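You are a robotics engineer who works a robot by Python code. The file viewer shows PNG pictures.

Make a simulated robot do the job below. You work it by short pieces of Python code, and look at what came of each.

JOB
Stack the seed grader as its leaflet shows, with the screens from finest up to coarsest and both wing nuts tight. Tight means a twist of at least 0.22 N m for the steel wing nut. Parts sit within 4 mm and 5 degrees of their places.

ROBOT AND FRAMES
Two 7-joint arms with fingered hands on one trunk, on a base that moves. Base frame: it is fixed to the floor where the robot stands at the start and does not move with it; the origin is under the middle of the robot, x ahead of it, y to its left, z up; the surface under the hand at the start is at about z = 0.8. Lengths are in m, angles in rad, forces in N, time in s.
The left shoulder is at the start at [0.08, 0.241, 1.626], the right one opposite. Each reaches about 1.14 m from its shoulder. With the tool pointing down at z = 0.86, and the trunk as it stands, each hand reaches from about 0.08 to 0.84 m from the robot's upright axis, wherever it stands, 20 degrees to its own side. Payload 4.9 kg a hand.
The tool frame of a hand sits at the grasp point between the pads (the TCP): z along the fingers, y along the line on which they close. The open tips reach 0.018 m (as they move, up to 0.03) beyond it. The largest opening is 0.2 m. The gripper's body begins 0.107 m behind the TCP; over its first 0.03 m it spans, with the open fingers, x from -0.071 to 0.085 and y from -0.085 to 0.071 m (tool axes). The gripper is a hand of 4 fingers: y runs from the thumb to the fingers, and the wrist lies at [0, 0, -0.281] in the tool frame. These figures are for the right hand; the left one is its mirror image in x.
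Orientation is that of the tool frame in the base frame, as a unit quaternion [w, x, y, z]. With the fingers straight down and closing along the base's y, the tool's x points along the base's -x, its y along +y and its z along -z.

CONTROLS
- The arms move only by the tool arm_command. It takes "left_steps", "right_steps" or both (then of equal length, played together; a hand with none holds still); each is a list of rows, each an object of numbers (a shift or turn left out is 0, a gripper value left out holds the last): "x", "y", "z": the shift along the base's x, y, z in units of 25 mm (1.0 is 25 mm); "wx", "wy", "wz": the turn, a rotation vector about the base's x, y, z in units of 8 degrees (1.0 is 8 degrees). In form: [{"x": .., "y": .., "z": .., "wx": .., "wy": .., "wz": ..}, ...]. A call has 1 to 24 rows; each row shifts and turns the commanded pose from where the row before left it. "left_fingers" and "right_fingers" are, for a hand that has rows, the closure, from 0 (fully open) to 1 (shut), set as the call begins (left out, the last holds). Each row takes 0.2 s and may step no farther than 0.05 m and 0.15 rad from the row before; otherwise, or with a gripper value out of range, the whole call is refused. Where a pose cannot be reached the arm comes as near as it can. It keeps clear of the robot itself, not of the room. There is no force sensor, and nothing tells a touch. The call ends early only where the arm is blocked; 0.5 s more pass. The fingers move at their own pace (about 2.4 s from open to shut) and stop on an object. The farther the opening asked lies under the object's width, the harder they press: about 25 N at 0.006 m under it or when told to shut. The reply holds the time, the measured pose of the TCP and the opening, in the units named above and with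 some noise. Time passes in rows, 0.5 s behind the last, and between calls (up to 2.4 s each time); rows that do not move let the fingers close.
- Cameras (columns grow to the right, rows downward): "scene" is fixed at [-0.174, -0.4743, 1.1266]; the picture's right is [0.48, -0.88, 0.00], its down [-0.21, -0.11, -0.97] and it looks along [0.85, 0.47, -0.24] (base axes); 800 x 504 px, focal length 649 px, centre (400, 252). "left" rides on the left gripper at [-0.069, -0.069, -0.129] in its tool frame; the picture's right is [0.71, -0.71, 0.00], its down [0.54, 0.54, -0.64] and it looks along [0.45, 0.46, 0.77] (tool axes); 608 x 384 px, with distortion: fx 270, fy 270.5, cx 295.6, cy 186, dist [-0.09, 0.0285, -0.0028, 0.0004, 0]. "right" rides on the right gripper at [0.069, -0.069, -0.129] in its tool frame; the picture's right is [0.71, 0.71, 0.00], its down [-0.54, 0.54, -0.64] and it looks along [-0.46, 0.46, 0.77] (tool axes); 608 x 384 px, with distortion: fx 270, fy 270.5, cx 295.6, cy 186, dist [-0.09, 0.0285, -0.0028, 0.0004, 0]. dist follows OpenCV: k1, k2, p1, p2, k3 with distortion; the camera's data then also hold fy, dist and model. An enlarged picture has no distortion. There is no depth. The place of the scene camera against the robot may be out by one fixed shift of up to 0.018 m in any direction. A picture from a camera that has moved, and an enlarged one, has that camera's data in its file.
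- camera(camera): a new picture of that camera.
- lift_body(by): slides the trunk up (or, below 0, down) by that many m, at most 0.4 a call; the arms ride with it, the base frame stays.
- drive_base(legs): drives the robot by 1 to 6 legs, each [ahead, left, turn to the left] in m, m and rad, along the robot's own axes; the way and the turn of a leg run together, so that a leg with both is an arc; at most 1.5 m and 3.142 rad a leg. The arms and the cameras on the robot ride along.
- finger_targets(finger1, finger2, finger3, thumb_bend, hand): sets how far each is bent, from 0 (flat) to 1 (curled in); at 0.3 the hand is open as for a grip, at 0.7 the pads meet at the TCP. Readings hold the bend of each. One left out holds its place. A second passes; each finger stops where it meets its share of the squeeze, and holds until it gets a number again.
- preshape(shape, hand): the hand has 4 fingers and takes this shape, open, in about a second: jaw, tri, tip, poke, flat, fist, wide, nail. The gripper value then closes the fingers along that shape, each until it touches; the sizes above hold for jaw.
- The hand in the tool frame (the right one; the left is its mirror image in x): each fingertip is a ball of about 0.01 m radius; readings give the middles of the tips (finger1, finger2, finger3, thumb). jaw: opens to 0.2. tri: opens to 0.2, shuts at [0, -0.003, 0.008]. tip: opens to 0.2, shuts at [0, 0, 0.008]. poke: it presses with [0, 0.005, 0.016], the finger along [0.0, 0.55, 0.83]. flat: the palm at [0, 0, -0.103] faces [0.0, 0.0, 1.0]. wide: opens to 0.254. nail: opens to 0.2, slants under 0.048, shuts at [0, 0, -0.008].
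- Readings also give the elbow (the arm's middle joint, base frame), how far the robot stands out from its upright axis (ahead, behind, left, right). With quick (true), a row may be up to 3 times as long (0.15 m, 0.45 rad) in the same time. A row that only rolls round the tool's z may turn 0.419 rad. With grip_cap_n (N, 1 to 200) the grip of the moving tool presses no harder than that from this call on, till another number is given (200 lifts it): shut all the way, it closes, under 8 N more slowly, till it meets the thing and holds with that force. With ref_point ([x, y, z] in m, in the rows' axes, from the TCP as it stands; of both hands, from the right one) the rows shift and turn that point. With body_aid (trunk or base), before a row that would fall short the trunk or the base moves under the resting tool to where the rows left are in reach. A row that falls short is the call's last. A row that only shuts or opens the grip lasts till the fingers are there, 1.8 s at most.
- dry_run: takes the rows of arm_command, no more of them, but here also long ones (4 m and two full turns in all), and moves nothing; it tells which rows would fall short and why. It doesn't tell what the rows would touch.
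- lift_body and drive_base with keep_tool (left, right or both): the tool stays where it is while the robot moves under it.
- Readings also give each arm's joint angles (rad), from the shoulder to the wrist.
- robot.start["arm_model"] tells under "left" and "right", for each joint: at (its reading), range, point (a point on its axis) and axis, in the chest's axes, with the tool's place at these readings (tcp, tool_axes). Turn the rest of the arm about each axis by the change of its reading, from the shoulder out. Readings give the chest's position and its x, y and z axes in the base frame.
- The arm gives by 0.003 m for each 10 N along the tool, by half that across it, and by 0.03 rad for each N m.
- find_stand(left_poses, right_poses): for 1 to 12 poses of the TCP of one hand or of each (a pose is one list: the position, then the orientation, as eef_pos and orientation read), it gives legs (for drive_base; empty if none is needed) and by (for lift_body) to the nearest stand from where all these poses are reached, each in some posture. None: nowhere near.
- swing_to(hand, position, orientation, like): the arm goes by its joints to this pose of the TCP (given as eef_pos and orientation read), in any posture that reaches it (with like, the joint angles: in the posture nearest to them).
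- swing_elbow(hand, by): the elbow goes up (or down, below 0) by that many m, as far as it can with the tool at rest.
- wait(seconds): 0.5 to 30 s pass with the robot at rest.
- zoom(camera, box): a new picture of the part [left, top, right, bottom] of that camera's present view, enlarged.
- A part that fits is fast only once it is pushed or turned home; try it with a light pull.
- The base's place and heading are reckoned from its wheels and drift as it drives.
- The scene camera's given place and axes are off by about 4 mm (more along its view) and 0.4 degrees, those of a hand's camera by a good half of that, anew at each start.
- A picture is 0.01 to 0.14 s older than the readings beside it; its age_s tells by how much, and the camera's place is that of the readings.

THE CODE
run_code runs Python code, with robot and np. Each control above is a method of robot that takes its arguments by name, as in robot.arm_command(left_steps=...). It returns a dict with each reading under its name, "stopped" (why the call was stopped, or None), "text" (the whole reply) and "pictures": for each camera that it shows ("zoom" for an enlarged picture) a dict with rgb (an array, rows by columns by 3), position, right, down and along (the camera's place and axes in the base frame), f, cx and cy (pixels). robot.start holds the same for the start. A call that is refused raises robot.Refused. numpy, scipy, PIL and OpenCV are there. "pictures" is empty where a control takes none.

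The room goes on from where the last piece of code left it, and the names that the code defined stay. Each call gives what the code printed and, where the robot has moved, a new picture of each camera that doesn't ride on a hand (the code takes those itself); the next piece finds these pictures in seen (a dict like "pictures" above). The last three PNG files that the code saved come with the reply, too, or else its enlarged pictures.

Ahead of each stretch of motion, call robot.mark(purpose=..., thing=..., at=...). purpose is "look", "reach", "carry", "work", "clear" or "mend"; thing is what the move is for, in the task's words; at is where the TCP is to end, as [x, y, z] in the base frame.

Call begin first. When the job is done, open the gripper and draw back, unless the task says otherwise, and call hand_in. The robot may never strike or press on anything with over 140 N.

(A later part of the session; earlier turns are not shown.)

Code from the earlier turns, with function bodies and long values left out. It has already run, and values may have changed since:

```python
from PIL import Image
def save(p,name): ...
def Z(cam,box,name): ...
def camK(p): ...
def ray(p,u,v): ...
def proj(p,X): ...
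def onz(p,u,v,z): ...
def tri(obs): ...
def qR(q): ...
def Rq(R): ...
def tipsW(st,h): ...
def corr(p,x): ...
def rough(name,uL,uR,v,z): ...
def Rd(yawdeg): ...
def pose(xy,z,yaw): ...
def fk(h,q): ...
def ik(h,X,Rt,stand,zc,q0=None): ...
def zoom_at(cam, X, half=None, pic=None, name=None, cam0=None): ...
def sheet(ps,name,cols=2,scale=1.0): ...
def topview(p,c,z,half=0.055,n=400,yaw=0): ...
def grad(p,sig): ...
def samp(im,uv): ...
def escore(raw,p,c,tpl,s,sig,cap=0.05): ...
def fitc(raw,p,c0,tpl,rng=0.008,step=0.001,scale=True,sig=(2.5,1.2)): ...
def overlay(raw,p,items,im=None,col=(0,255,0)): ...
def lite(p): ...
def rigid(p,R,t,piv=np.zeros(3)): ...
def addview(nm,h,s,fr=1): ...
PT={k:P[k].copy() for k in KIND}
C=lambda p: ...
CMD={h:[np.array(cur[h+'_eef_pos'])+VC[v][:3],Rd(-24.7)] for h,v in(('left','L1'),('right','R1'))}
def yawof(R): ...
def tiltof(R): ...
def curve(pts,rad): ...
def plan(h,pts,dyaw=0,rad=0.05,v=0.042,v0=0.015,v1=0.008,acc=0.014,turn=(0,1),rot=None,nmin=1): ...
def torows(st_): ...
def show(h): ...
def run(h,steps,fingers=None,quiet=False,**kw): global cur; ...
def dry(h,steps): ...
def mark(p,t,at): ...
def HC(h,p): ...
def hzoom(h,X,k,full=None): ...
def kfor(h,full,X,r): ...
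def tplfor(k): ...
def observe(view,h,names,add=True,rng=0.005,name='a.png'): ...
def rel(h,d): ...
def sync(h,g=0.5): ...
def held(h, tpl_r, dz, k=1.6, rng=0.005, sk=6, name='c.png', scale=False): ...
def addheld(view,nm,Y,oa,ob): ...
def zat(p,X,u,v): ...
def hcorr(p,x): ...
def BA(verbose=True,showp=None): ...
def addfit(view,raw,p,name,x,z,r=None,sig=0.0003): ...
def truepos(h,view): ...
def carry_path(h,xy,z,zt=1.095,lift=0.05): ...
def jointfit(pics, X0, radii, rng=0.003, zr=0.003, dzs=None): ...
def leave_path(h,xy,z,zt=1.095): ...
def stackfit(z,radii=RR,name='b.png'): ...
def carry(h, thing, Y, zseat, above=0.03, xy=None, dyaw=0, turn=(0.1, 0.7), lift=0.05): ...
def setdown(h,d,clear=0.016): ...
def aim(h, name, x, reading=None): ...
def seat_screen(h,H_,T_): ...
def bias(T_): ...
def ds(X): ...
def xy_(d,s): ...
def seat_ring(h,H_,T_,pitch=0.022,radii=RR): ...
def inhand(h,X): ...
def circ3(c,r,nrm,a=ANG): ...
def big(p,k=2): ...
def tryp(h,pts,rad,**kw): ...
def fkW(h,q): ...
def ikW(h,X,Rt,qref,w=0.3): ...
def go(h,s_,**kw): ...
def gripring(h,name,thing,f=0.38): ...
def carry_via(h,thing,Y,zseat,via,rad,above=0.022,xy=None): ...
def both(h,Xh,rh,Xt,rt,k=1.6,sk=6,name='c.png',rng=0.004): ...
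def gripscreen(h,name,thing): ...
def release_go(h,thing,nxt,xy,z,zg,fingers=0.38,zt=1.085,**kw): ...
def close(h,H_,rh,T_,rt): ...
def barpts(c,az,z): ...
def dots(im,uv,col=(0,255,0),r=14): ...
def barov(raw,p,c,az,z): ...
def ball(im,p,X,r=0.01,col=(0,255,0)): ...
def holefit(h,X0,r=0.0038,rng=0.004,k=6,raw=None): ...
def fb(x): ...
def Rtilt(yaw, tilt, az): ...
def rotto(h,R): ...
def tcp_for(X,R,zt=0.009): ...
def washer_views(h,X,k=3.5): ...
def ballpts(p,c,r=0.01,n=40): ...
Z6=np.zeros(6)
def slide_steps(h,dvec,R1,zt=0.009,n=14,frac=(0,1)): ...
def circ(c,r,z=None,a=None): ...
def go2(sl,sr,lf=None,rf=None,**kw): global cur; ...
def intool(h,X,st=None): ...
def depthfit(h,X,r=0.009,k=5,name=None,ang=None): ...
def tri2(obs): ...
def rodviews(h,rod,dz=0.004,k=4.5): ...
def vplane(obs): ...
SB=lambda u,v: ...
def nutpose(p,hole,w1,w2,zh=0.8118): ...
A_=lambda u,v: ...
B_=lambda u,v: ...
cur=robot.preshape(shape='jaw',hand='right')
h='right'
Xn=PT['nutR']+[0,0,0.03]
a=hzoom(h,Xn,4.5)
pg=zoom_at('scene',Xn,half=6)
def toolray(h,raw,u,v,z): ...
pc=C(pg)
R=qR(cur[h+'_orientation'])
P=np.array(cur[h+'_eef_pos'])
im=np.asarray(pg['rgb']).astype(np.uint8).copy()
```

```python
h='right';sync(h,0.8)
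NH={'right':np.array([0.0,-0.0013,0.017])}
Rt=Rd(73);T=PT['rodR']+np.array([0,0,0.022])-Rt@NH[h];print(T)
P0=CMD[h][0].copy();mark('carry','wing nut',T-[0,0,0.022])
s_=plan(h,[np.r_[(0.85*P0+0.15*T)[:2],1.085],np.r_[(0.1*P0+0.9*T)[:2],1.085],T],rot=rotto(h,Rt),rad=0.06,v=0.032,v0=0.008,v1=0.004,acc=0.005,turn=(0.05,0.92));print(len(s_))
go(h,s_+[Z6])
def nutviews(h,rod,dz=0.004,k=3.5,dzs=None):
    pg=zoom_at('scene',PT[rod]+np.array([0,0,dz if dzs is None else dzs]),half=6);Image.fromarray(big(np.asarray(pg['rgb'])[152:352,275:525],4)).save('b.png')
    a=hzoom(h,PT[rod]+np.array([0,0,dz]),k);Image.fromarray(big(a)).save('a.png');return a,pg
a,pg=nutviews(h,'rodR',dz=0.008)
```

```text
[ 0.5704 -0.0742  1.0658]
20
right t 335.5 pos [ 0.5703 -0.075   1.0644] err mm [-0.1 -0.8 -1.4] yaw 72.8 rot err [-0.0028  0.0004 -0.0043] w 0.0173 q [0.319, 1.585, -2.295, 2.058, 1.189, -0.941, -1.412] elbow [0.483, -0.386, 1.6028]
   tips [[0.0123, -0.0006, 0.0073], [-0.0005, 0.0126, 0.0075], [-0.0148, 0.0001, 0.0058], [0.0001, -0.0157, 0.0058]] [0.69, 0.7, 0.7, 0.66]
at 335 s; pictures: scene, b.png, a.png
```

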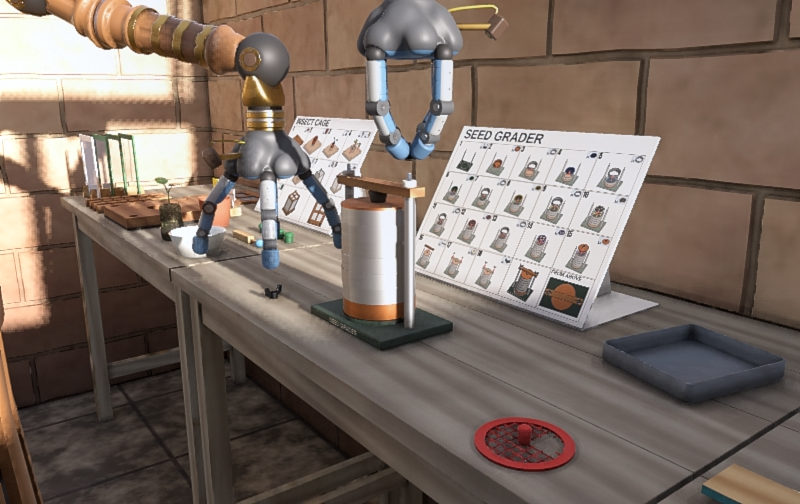

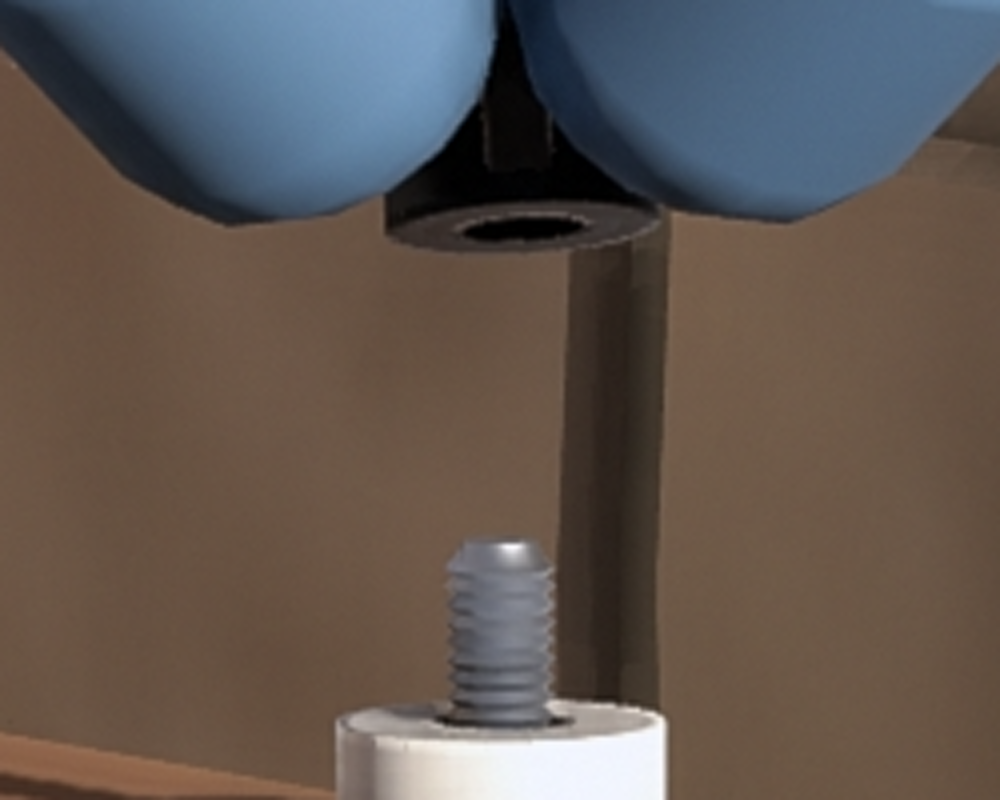

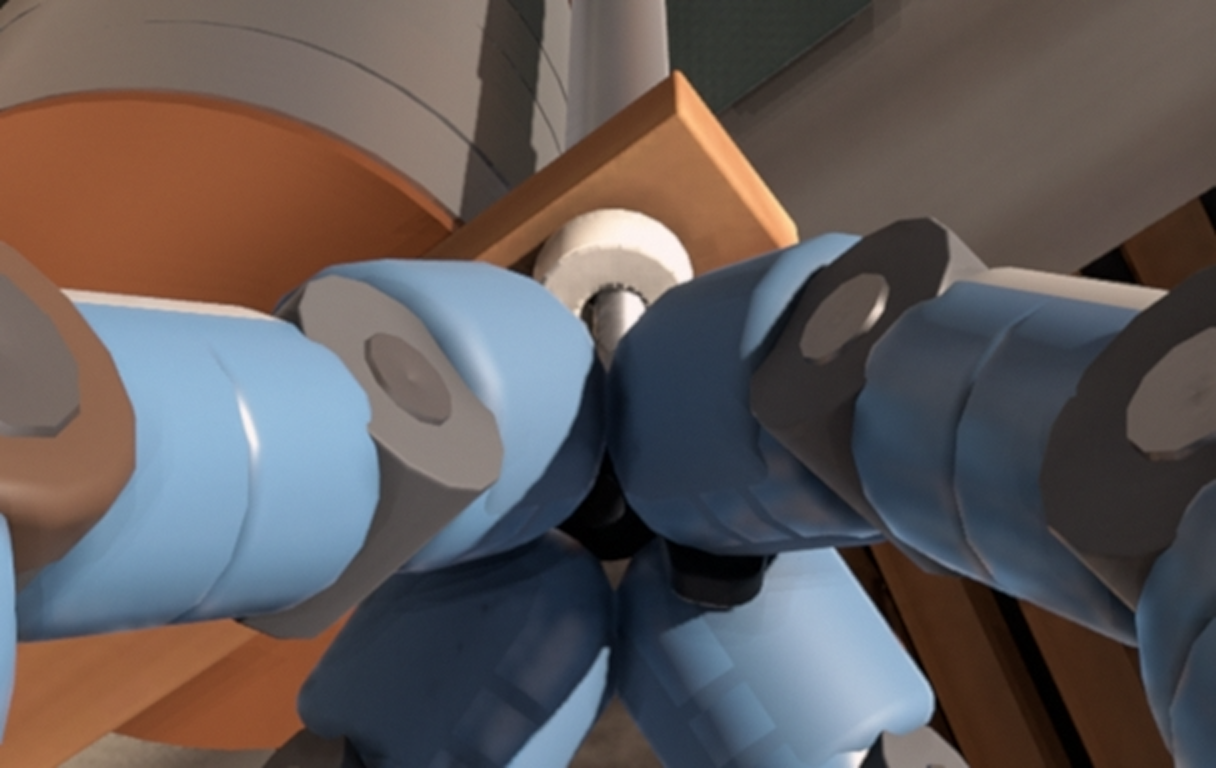

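```python
Bc=(PT['rodR']+PT['rodL'])/2
T=np.r_[Bc[:2]-(CMD[h][1]@np.array([0,-0.001,0]))[:2],1.0312];mark('mend','wing nut',T-[0,0,0.008])
P0=CMD[h][0].copy()
go(h,plan(h,[np.r_[T[:2],1.060],T],rad=0.02,v=0.018,v0=0.006,v1=0.003,acc=0.004))
def midviews(h,X,k=4.5):
    pg=zoom_at('scene',X,half=6);Image.fromarray(big(np.asarray(pg['rgb'])[152:352,275:525],4)).save('b.png')
    a=hzoom(h,X,k);Image.fromarray(big(a)).save('a.png');return a,pg
a,pg=midviews(h,np.r_[Bc[:2],1.018])
```

```text
right t 337.5 pos [ 0.6022 -0.0064  1.0319] err mm [0.1 1.1 0.7] yaw 72.8 rot err [-0.0028  0.0004 -0.0043] w 0.0173 q [0.162, 1.487, -2.267, 1.895, 1.213, -0.956, -1.393] elbow [0.5172, -0.3245, 1.563]
   tips [[0.0123, -0.0006, 0.0073], [-0.0013, 0.0132, 0.0066], [-0.0124, 0.0006, 0.0053], [-0.0001, -0.0165, 0.0053]] [0.69, 0.69, 0.7, 0.66]
at 337 s; pictures: scene, b.png, a.png
```

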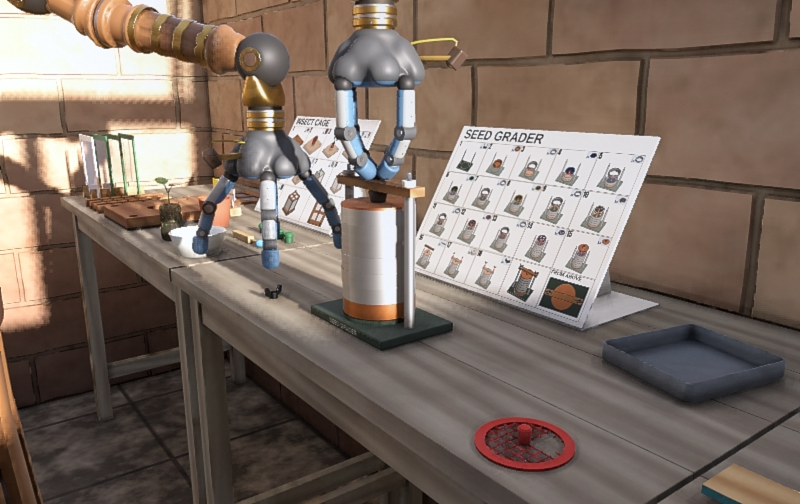

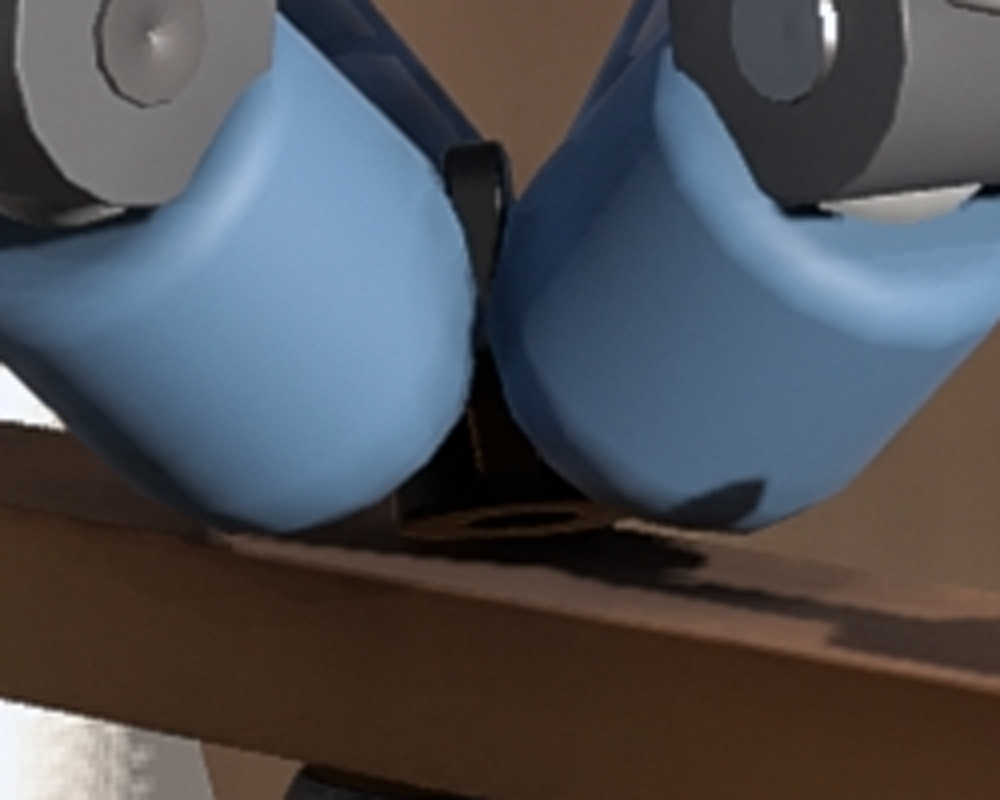

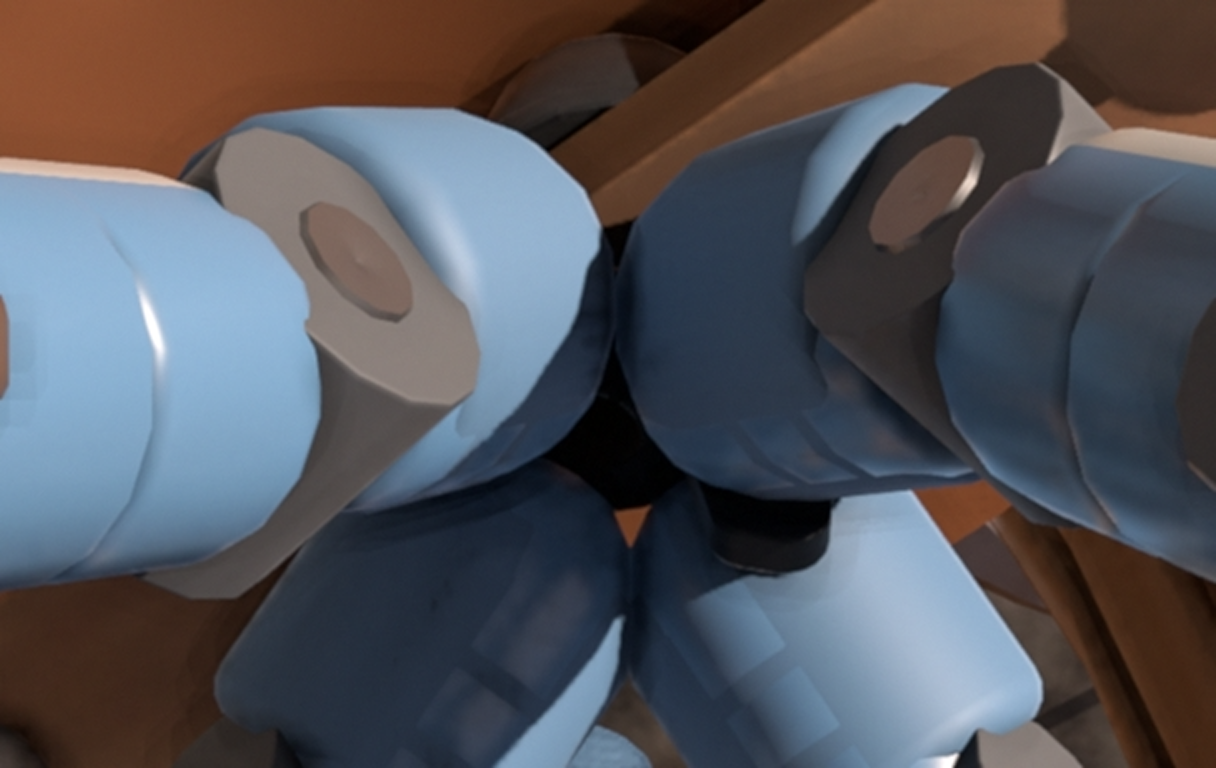

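```python
go(h,[np.r_[0,0,-0.0015,0,0,0],np.r_[0,0,-0.001,0,0,0],np.r_[0,0,-0.001,0,0,0],np.r_[0,0,-0.0015,0,0,0],np.r_[0,0,-0.0015,0,0,0],Z6],fingers=0.9,grip_cap_n=200)
a,pg=midviews(h,np.r_[Bc[:2],1.018])
```

```text
right t 339.1 pos [ 0.6033 -0.0072  1.0269] err mm [1.2 0.3 2.2] yaw 72.8 rot err [-0.0068  0.0024 -0.0027] w 0.0204 q [0.159, 1.478, -2.271, 1.883, 1.21, -0.956, -1.395] elbow [0.5155, -0.3266, 1.5634]
   tips [[0.0145, -0.0015, 0.0068], [-0.0014, 0.0147, 0.0064], [-0.0162, 0.0008, 0.0064], [0.0, -0.018, 0.0074]] [0.69, 0.69, 0.68, 0.65]
at 339 s; pictures: scene, b.png, a.png
```

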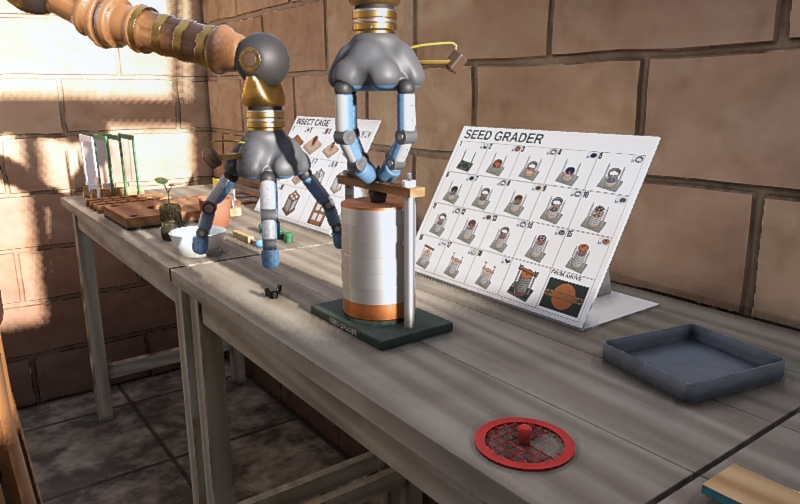

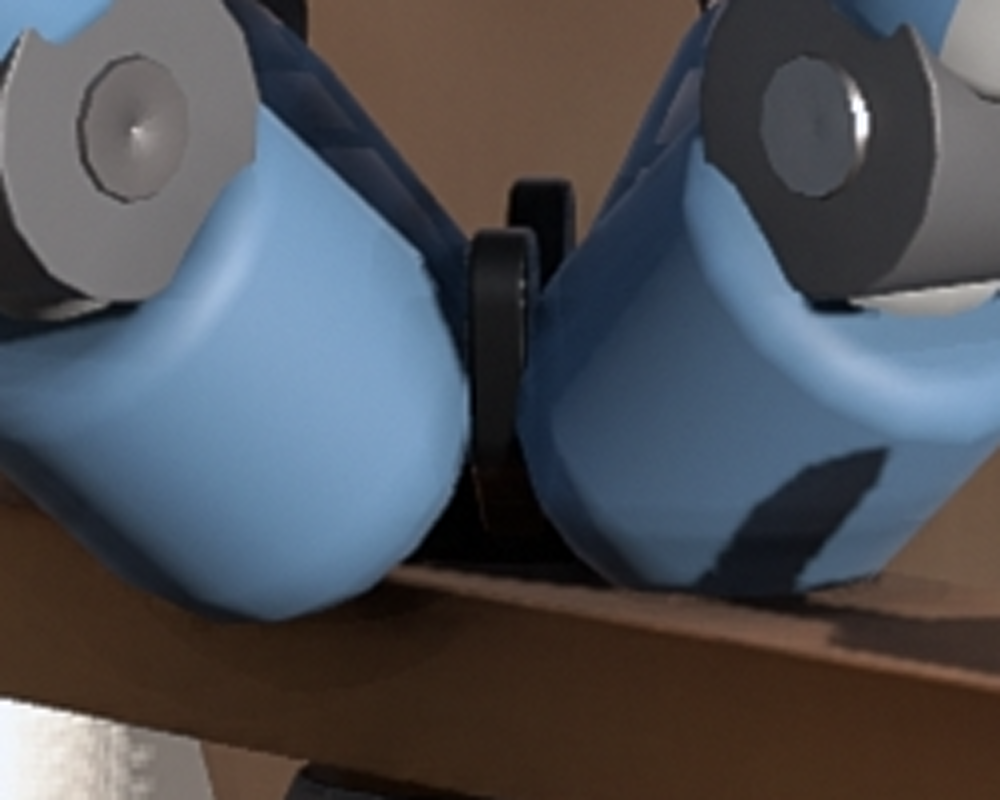

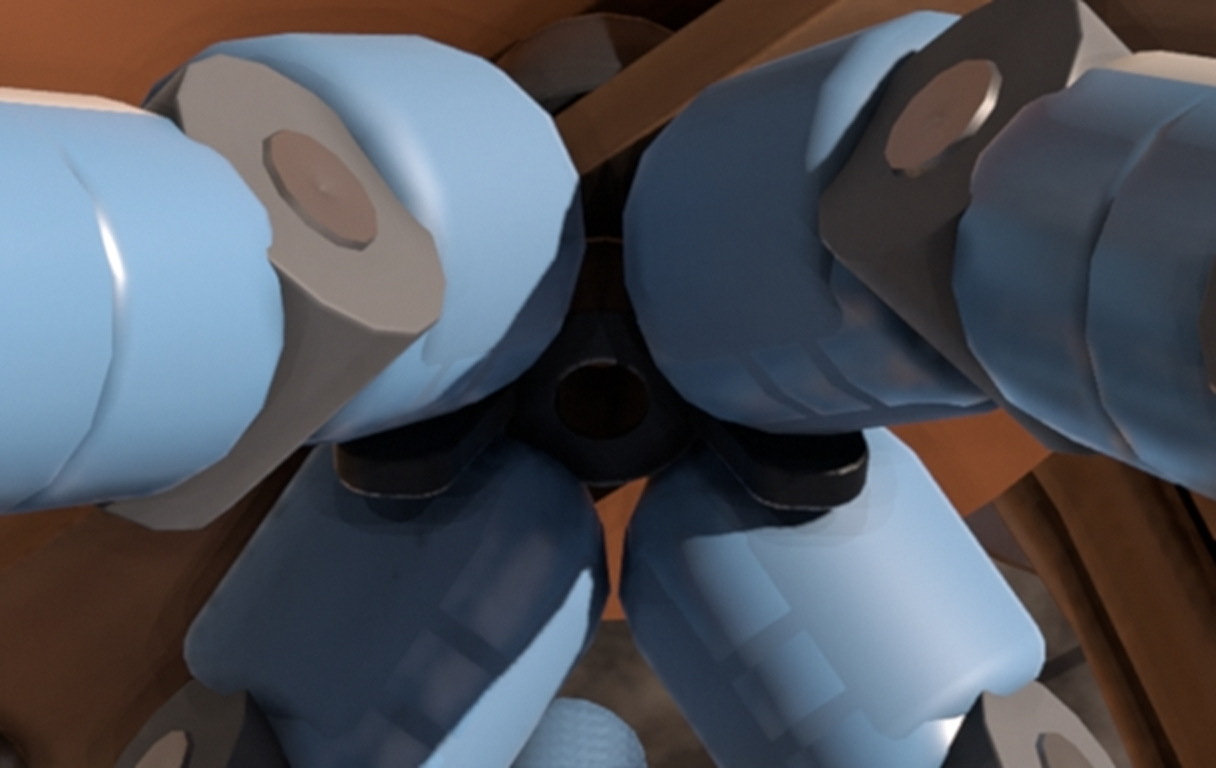

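```python
go(h,[np.r_[0,0,-0.0012,0,0,0],np.r_[0,0,-0.001,0,0,0]])
run(h,[Z6]*6,fingers=1.0,grip_cap_n=3)
a,pg=midviews(h,np.r_[Bc[:2],1.018])
```

```text
right t 339.7 pos [ 0.6033 -0.0074  1.0268] err mm [1.2 0.1 4.3] yaw 72.8 rot err [-0.0084  0.0013 -0.0027] w 0.0203 q [0.157, 1.478, -2.271, 1.881, 1.21, -0.956, -1.396] elbow [0.5155, -0.3266, 1.5634]
   tips [[0.0152, -0.0005, 0.0062], [-0.0014, 0.0147, 0.0064], [-0.0162, 0.0008, 0.0064], [-0.0003, -0.0181, 0.0054]] [0.69, 0.69, 0.69, 0.65]
right t 341.1 pos [ 0.6031 -0.007   1.0255] err mm [1.  0.5 3. ] yaw 72.9 rot err [-0.0068  0.0024 -0.0015] w 0.0191 q [0.159, 1.477, -2.271, 1.881, 1.21, -0.953, -1.398] elbow [0.5179, -0.3271, 1.5581]
   tips [[0.0152, -0.0005, 0.0062], [-0.0013, 0.0141, 0.0083], [-0.0162, 0.0008, 0.0064], [0.0009, -0.0184, 0.0069]] [0.69, 0.69, 0.69, 0.66]
at 341 s; pictures: scene, b.png, a.png
```

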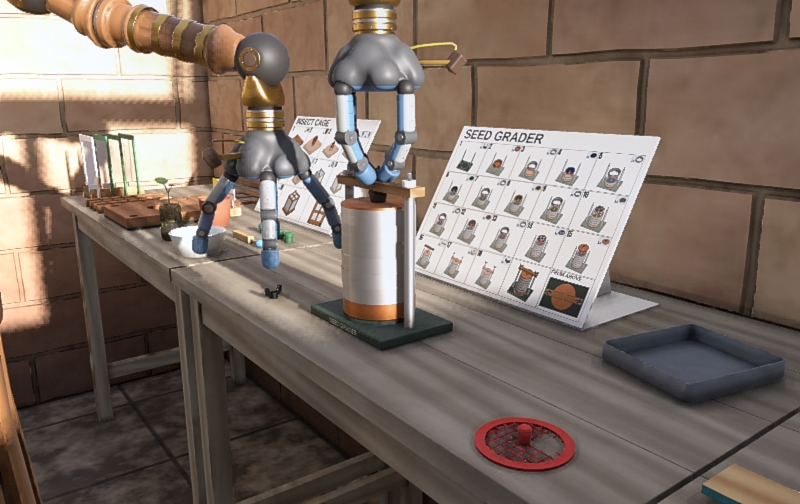

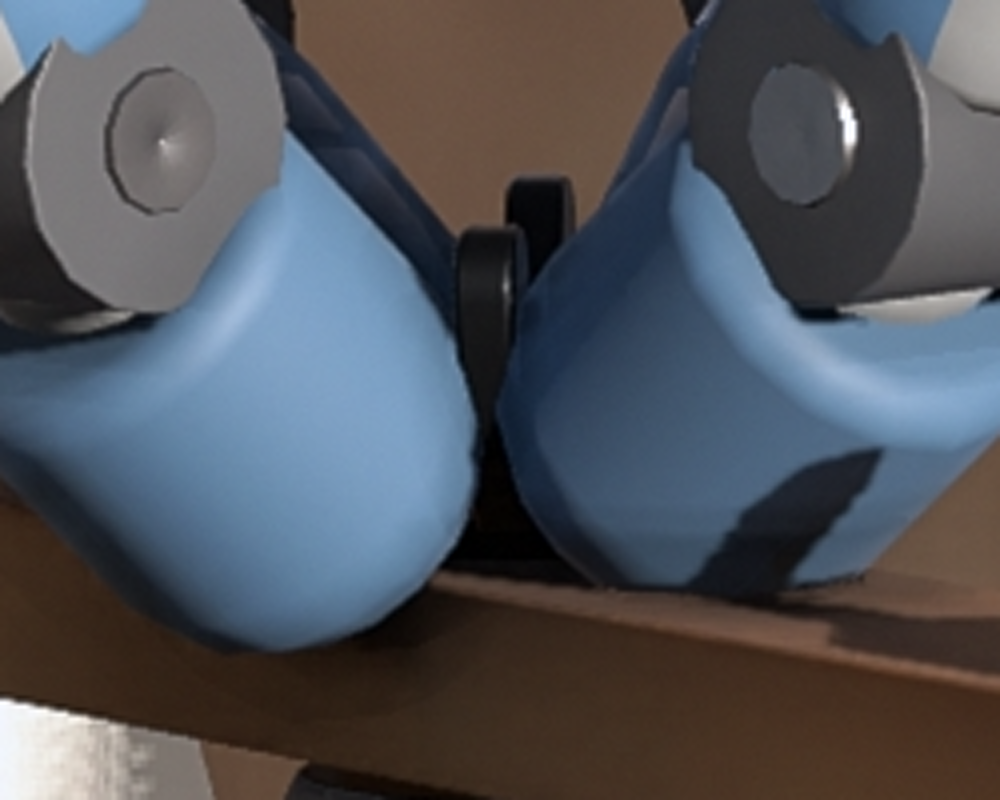

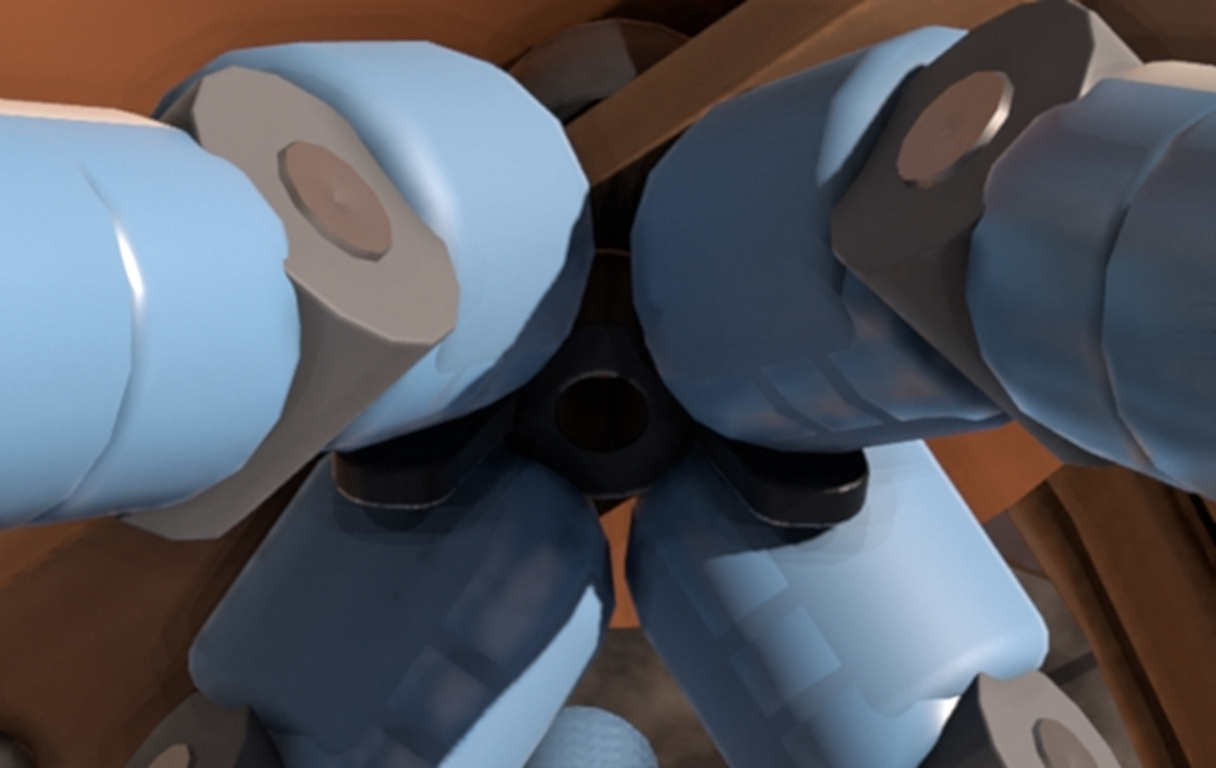

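```python
mark('carry','wing nut',rel(h,[0,0,0.012]))
go(h,[np.r_[0,0,0.002,0,0,0]]*2+[np.r_[0,0,0.003,0,0,0],np.r_[0,0,0.005,0,0,0]]+[Z6]*2)
a,pg=midviews(h,np.r_[Bc[:2],1.022])
```

```text
right t 342.5 pos [ 0.6039 -0.0079  1.0329] err mm [ 1.8 -0.4 -1.6] yaw 72.9 rot err [-0.004   0.002  -0.0015] w 0.0179 q [0.166, 1.489, -2.262, 1.897, 1.215, -0.96, -1.396] elbow [0.5184, -0.3266, 1.566]
   tips [[0.0145, 0.0001, 0.0061], [-0.0011, 0.0132, 0.0081], [-0.016, 0.0005, 0.0059], [-0.0001, -0.019, 0.0071]] [0.69, 0.69, 0.68, 0.66]
at 343 s; pictures: scene, b.png, a.png
```

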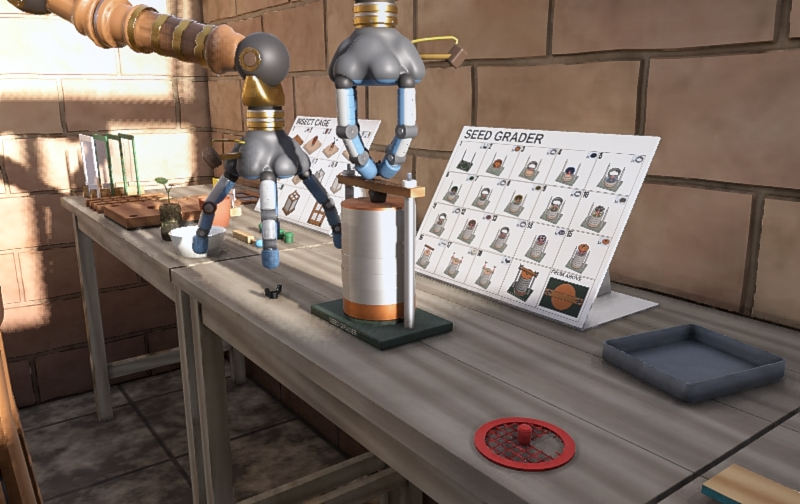

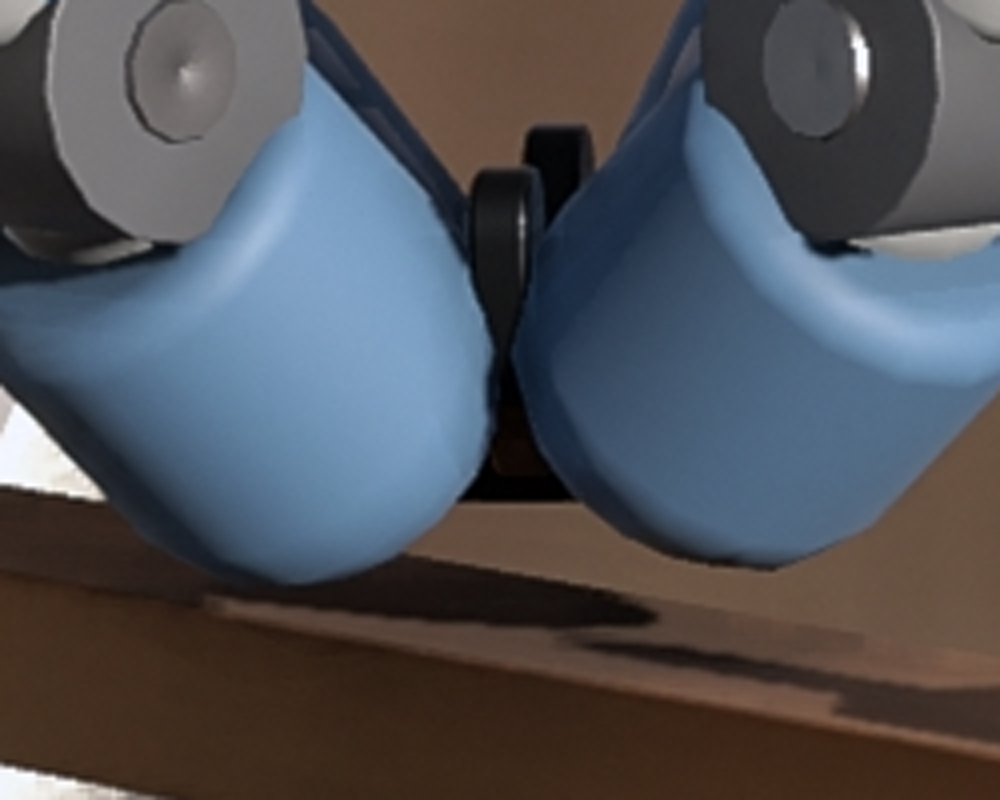

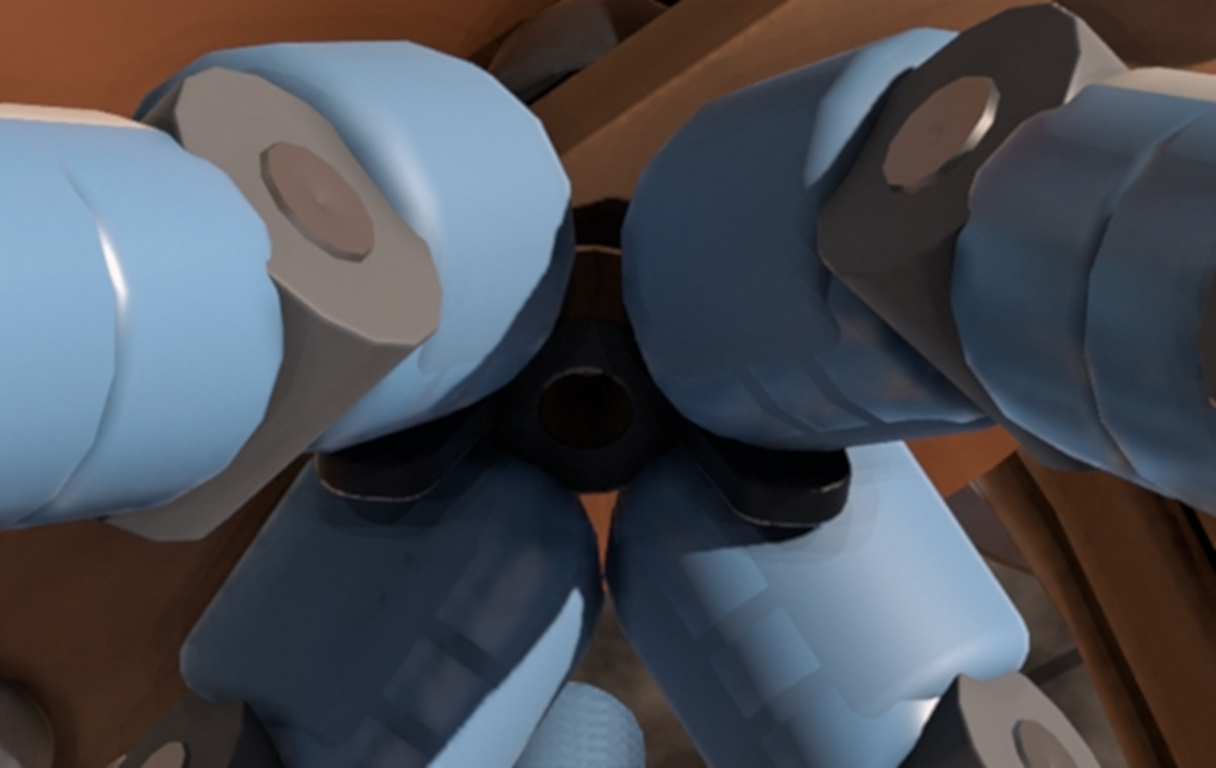

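```python
for z in (0.004,0.005,0.006,0.007):
    l=toolray(h,a,317/2,462/2,z-0.007);r_=toolray(h,a,850/2,485/2,z-0.007)
    print(z,np.round(toolray(h,a,586/2,408/2,z)*1000,1),'span',np.round(np.linalg.norm(l-r_)*1000,2))
NH[h]=toolray(h,a,586/2,408/2,0.0055)+np.array([0,0,0.010])
Rt=CMD[h][1];T=PT['rodR']+np.array([0,0,0.0045])-Rt@NH[h];print(T)
mark('carry','wing nut',T-[0,0,0.005])
P0=CMD[h][0].copy()
go(h,plan(h,[np.r_[P0[:2],1.058],np.r_[T[:2],1.058],T],rad=0.015,v=0.016,v0=0.006,v1=0.002,acc=0.003)+[Z6])
a,pg=nutviews(h,'rodR',dz=0.008,k=4.5,dzs=0.006)
```

```text
0.004 [ 1.1 -2.2  4. ] span 35.94
0.005 [ 0.6 -1.7  5. ] span 36.22
0.006 [ 0.1 -1.2  6. ] span 36.49
0.007 [-0.4 -0.8  7. ] span 36.77
[ 0.5703 -0.0738  1.0468]
right t 345.2 pos [ 0.571  -0.0755  1.0457] err mm [ 0.7 -1.7 -1.1] yaw 72.9 rot err [-0.004   0.002  -0.0015] w 0.018 q [0.307, 1.555, -2.32, 2.025, 1.164, -0.925, -1.408] elbow [0.4847, -0.385, 1.5937]
   tips [[0.0152, -0.0017, 0.0067], [0.0, 0.0133, 0.0076], [-0.0169, -0.0001, 0.006], [0.0004, -0.0194, 0.008]] [0.69, 0.69, 0.69, 0.66]
at 345 s; pictures: scene, b.png, a.png
```

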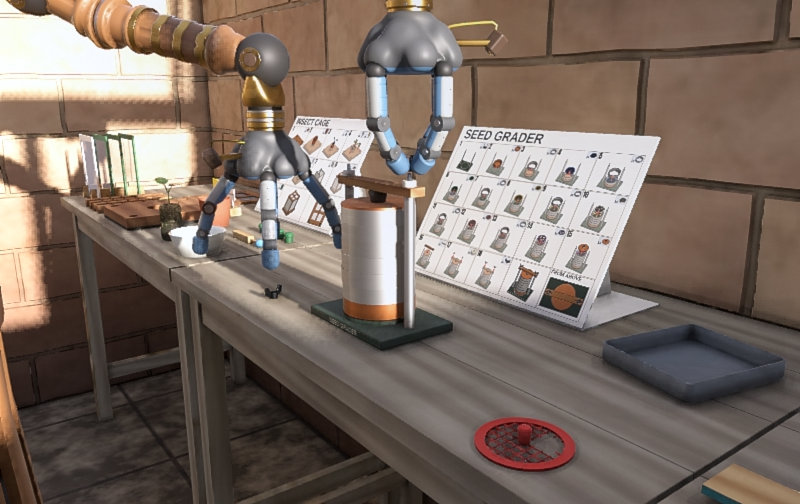

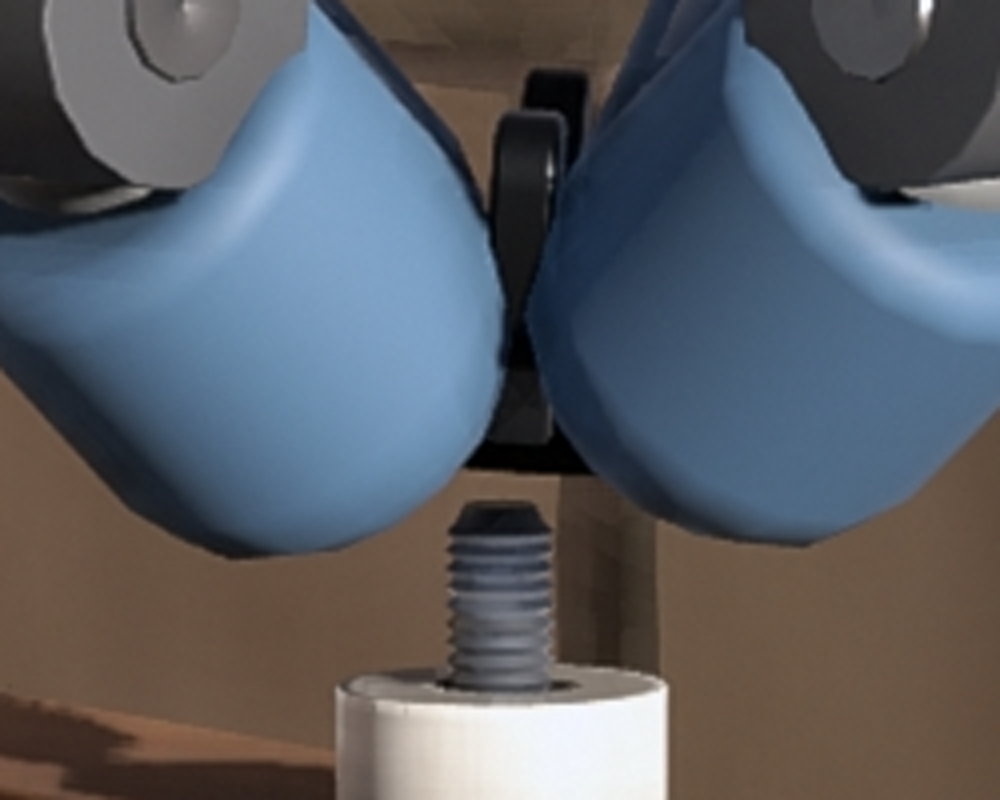

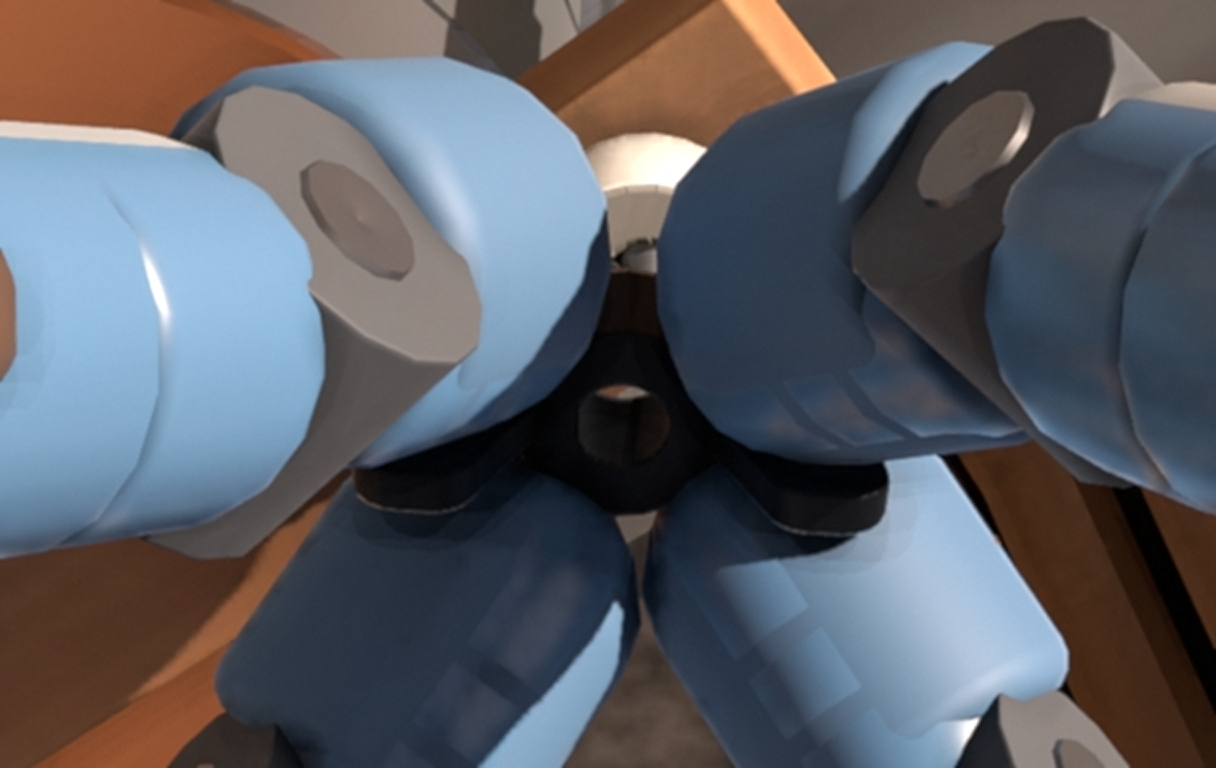

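```python
pa=HC(h,a);pc=C(pg)
ZS=1.0085
def arcfit(raw,p,X,az,half=22,items=((0.009,ZS+0.0003),(0.0088,ZS+0.008))):
    ang=np.radians(az+np.linspace(-half,half,25))
    x,sc=fitc(raw,p,X,[(r,z,ang) for r,z in items],rng=0.004,step=0.0005,scale=False,sig=(1.5,1.0));return x,sc
a6=hzoom(h,PT['rodR']+[0,0,-0.012],6);p6=HC(h,a6)
x,sc=arcfit(a6,p6,PT['rodR'],298,half=20);print('spacer',x,sc)
im=overlay(a6,p6,[(x,0.009,ZS),(x,0.009,ZS+0.008),(x,0.003,ZS+0.008)]);Image.fromarray(big(im)).save('c.png')
print('hole',vplane([(pa,624/2,423/2),(pc,*SB(536,290))]),tri2([(pa,624/2,423/2),(pc,*SB(536,283))]))
print('rod',vplane([(p6,*proj(p6,np.r_[x[:2],ZS+0.004])[0]),(pc,*SB(500,600))]))
```

```text
spacer [ 0.5681 -0.0736  1.    ] 0.6412293145887739
hole [ 0.5715 -0.0769] (array([ 0.5712, -0.0762,  1.0397]), [np.float64(0.9), np.float64(0.9)])
rod [ 0.5693 -0.0758]
at 345 s; pictures: c.png
```

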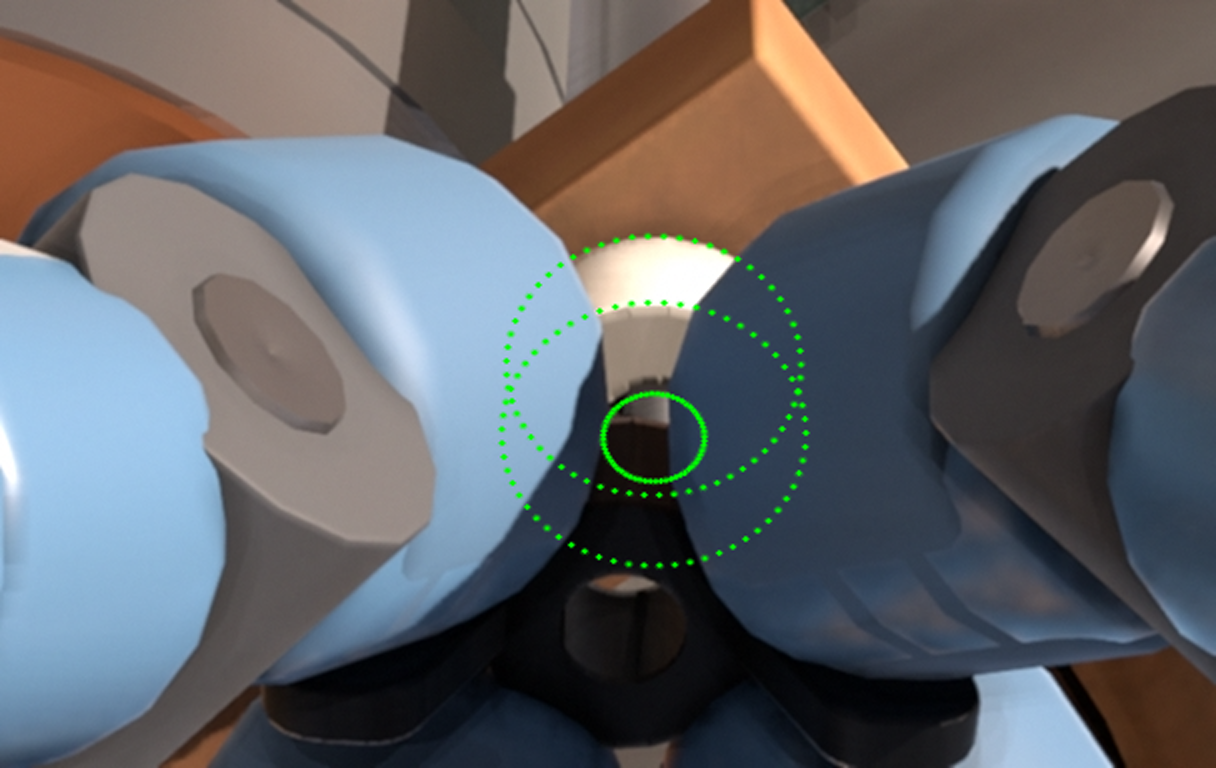

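```python
dv=np.array([-0.002,0.0005,-0.001])
go(h,[np.r_[dv/2,0,0,0]]*2+[Z6])
a,pg=nutviews(h,'rodR',dz=0.008,k=4.5,dzs=0.006)
a6=hzoom(h,PT['rodR']+[0,0,-0.012],6);p6=HC(h,a6)
x,sc=arcfit(a6,p6,PT['rodR'],298,half=20);print('spacer',x,sc)
```

```text
right t 345.9 pos [ 0.5695 -0.0743  1.0462] err mm [ 1.2 -1.   0.4] yaw 72.9 rot err [-0.004   0.002  -0.0015] w 0.0177 q [0.307, 1.553, -2.32, 2.03, 1.157, -0.927, -1.401] elbow [0.484, -0.3855, 1.5919]
   tips [[0.0152, -0.0017, 0.0067], [-0.0014, 0.0132, 0.0073], [-0.0169, -0.0001, 0.006], [0.0004, -0.0194, 0.008]] [0.69, 0.69, 0.69, 0.66]
spacer [ 0.5694 -0.073   1.    ] 0.66193024298931
at 346 s; pictures: scene, b.png, a.png
```

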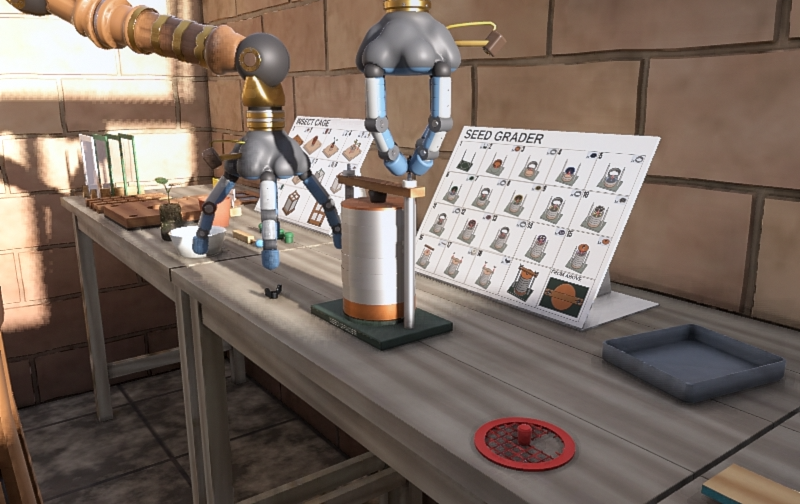

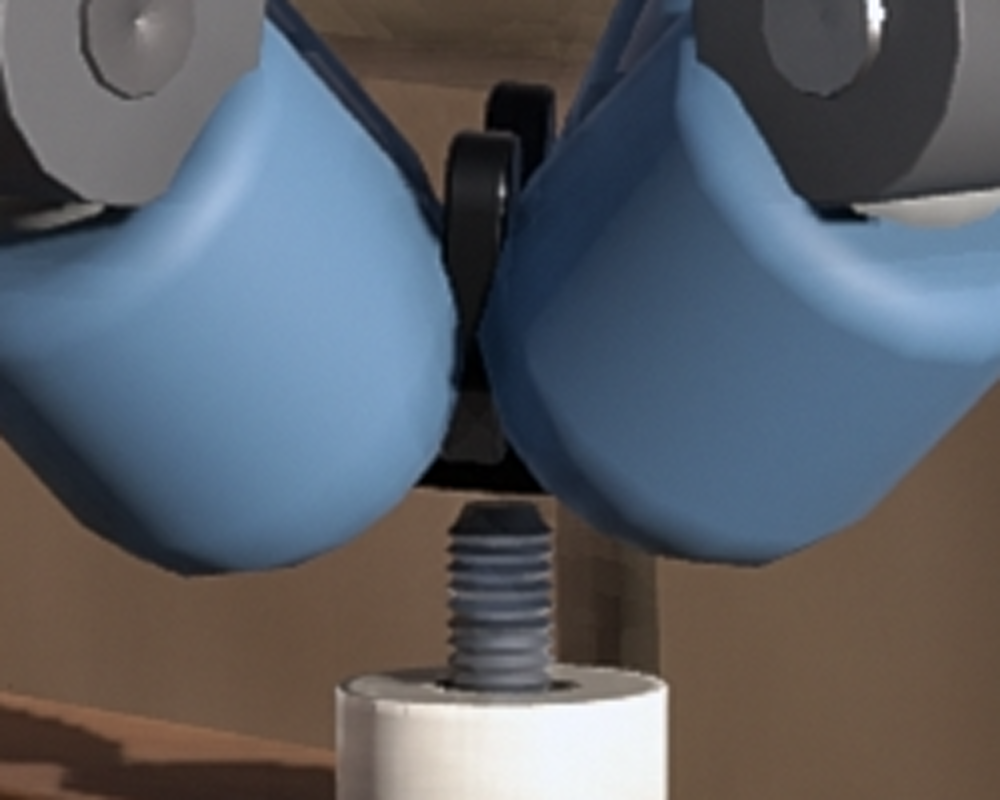

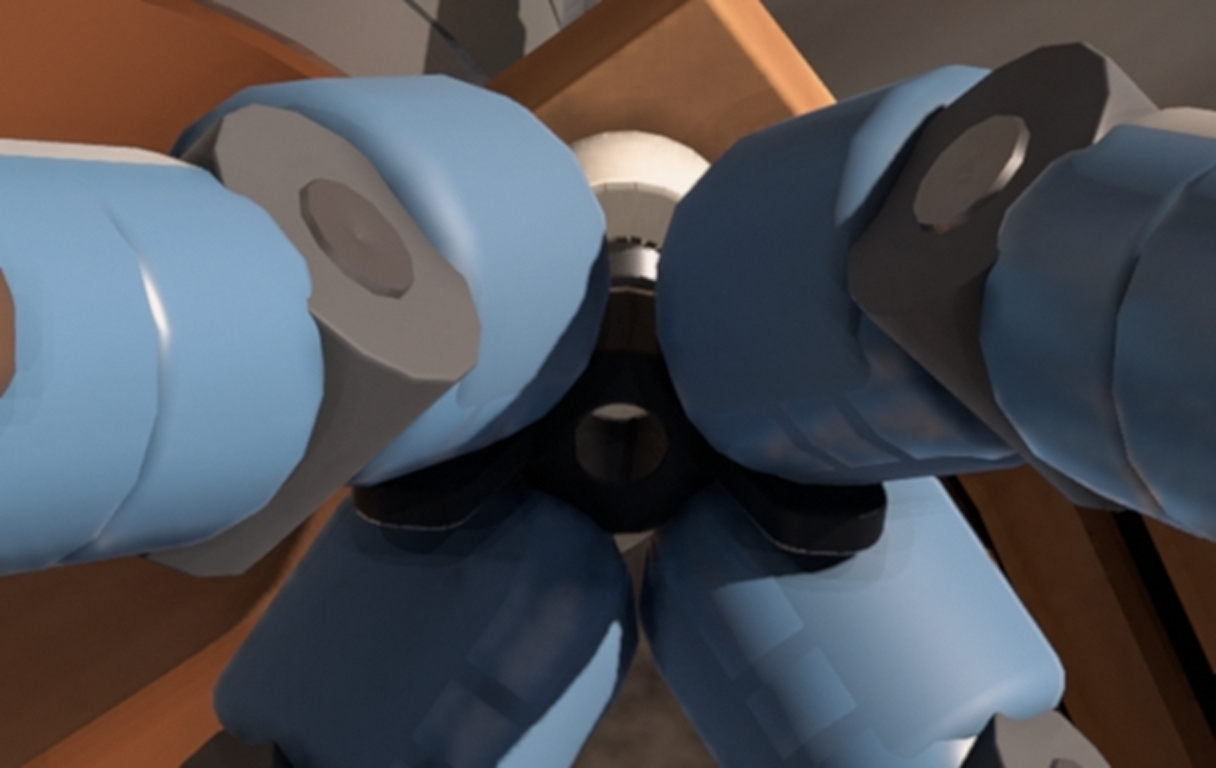

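```python
go(h,[np.r_[-0.00015,-0.001,-0.0005,0,0,0],np.r_[0,0,-0.001,0,0,0],np.r_[0,0,-0.001,0,0,0],np.r_[0,0,-0.0007,0,0,0]])
a,pg=nutviews(h,'rodR',dz=0.008,k=4.5,dzs=0.006)
```

```text
right t 346.9 pos [ 0.5688 -0.0749  1.042 ] err mm [ 0.6 -0.6 -0.6] yaw 72.9 rot err [-0.0068  0.0024 -0.0015] w 0.0178 q [0.344, 1.508, -2.286, 2.023, 1.14, -0.979, -1.435] elbow [0.474, -0.395, 1.5707]
   tips [[0.015, -0.0008, 0.0057], [-0.0014, 0.0132, 0.0073], [-0.0169, -0.0001, 0.006], [0.0004, -0.0194, 0.008]] [0.69, 0.69, 0.69, 0.66]
at 347 s; pictures: scene, b.png, a.png
```

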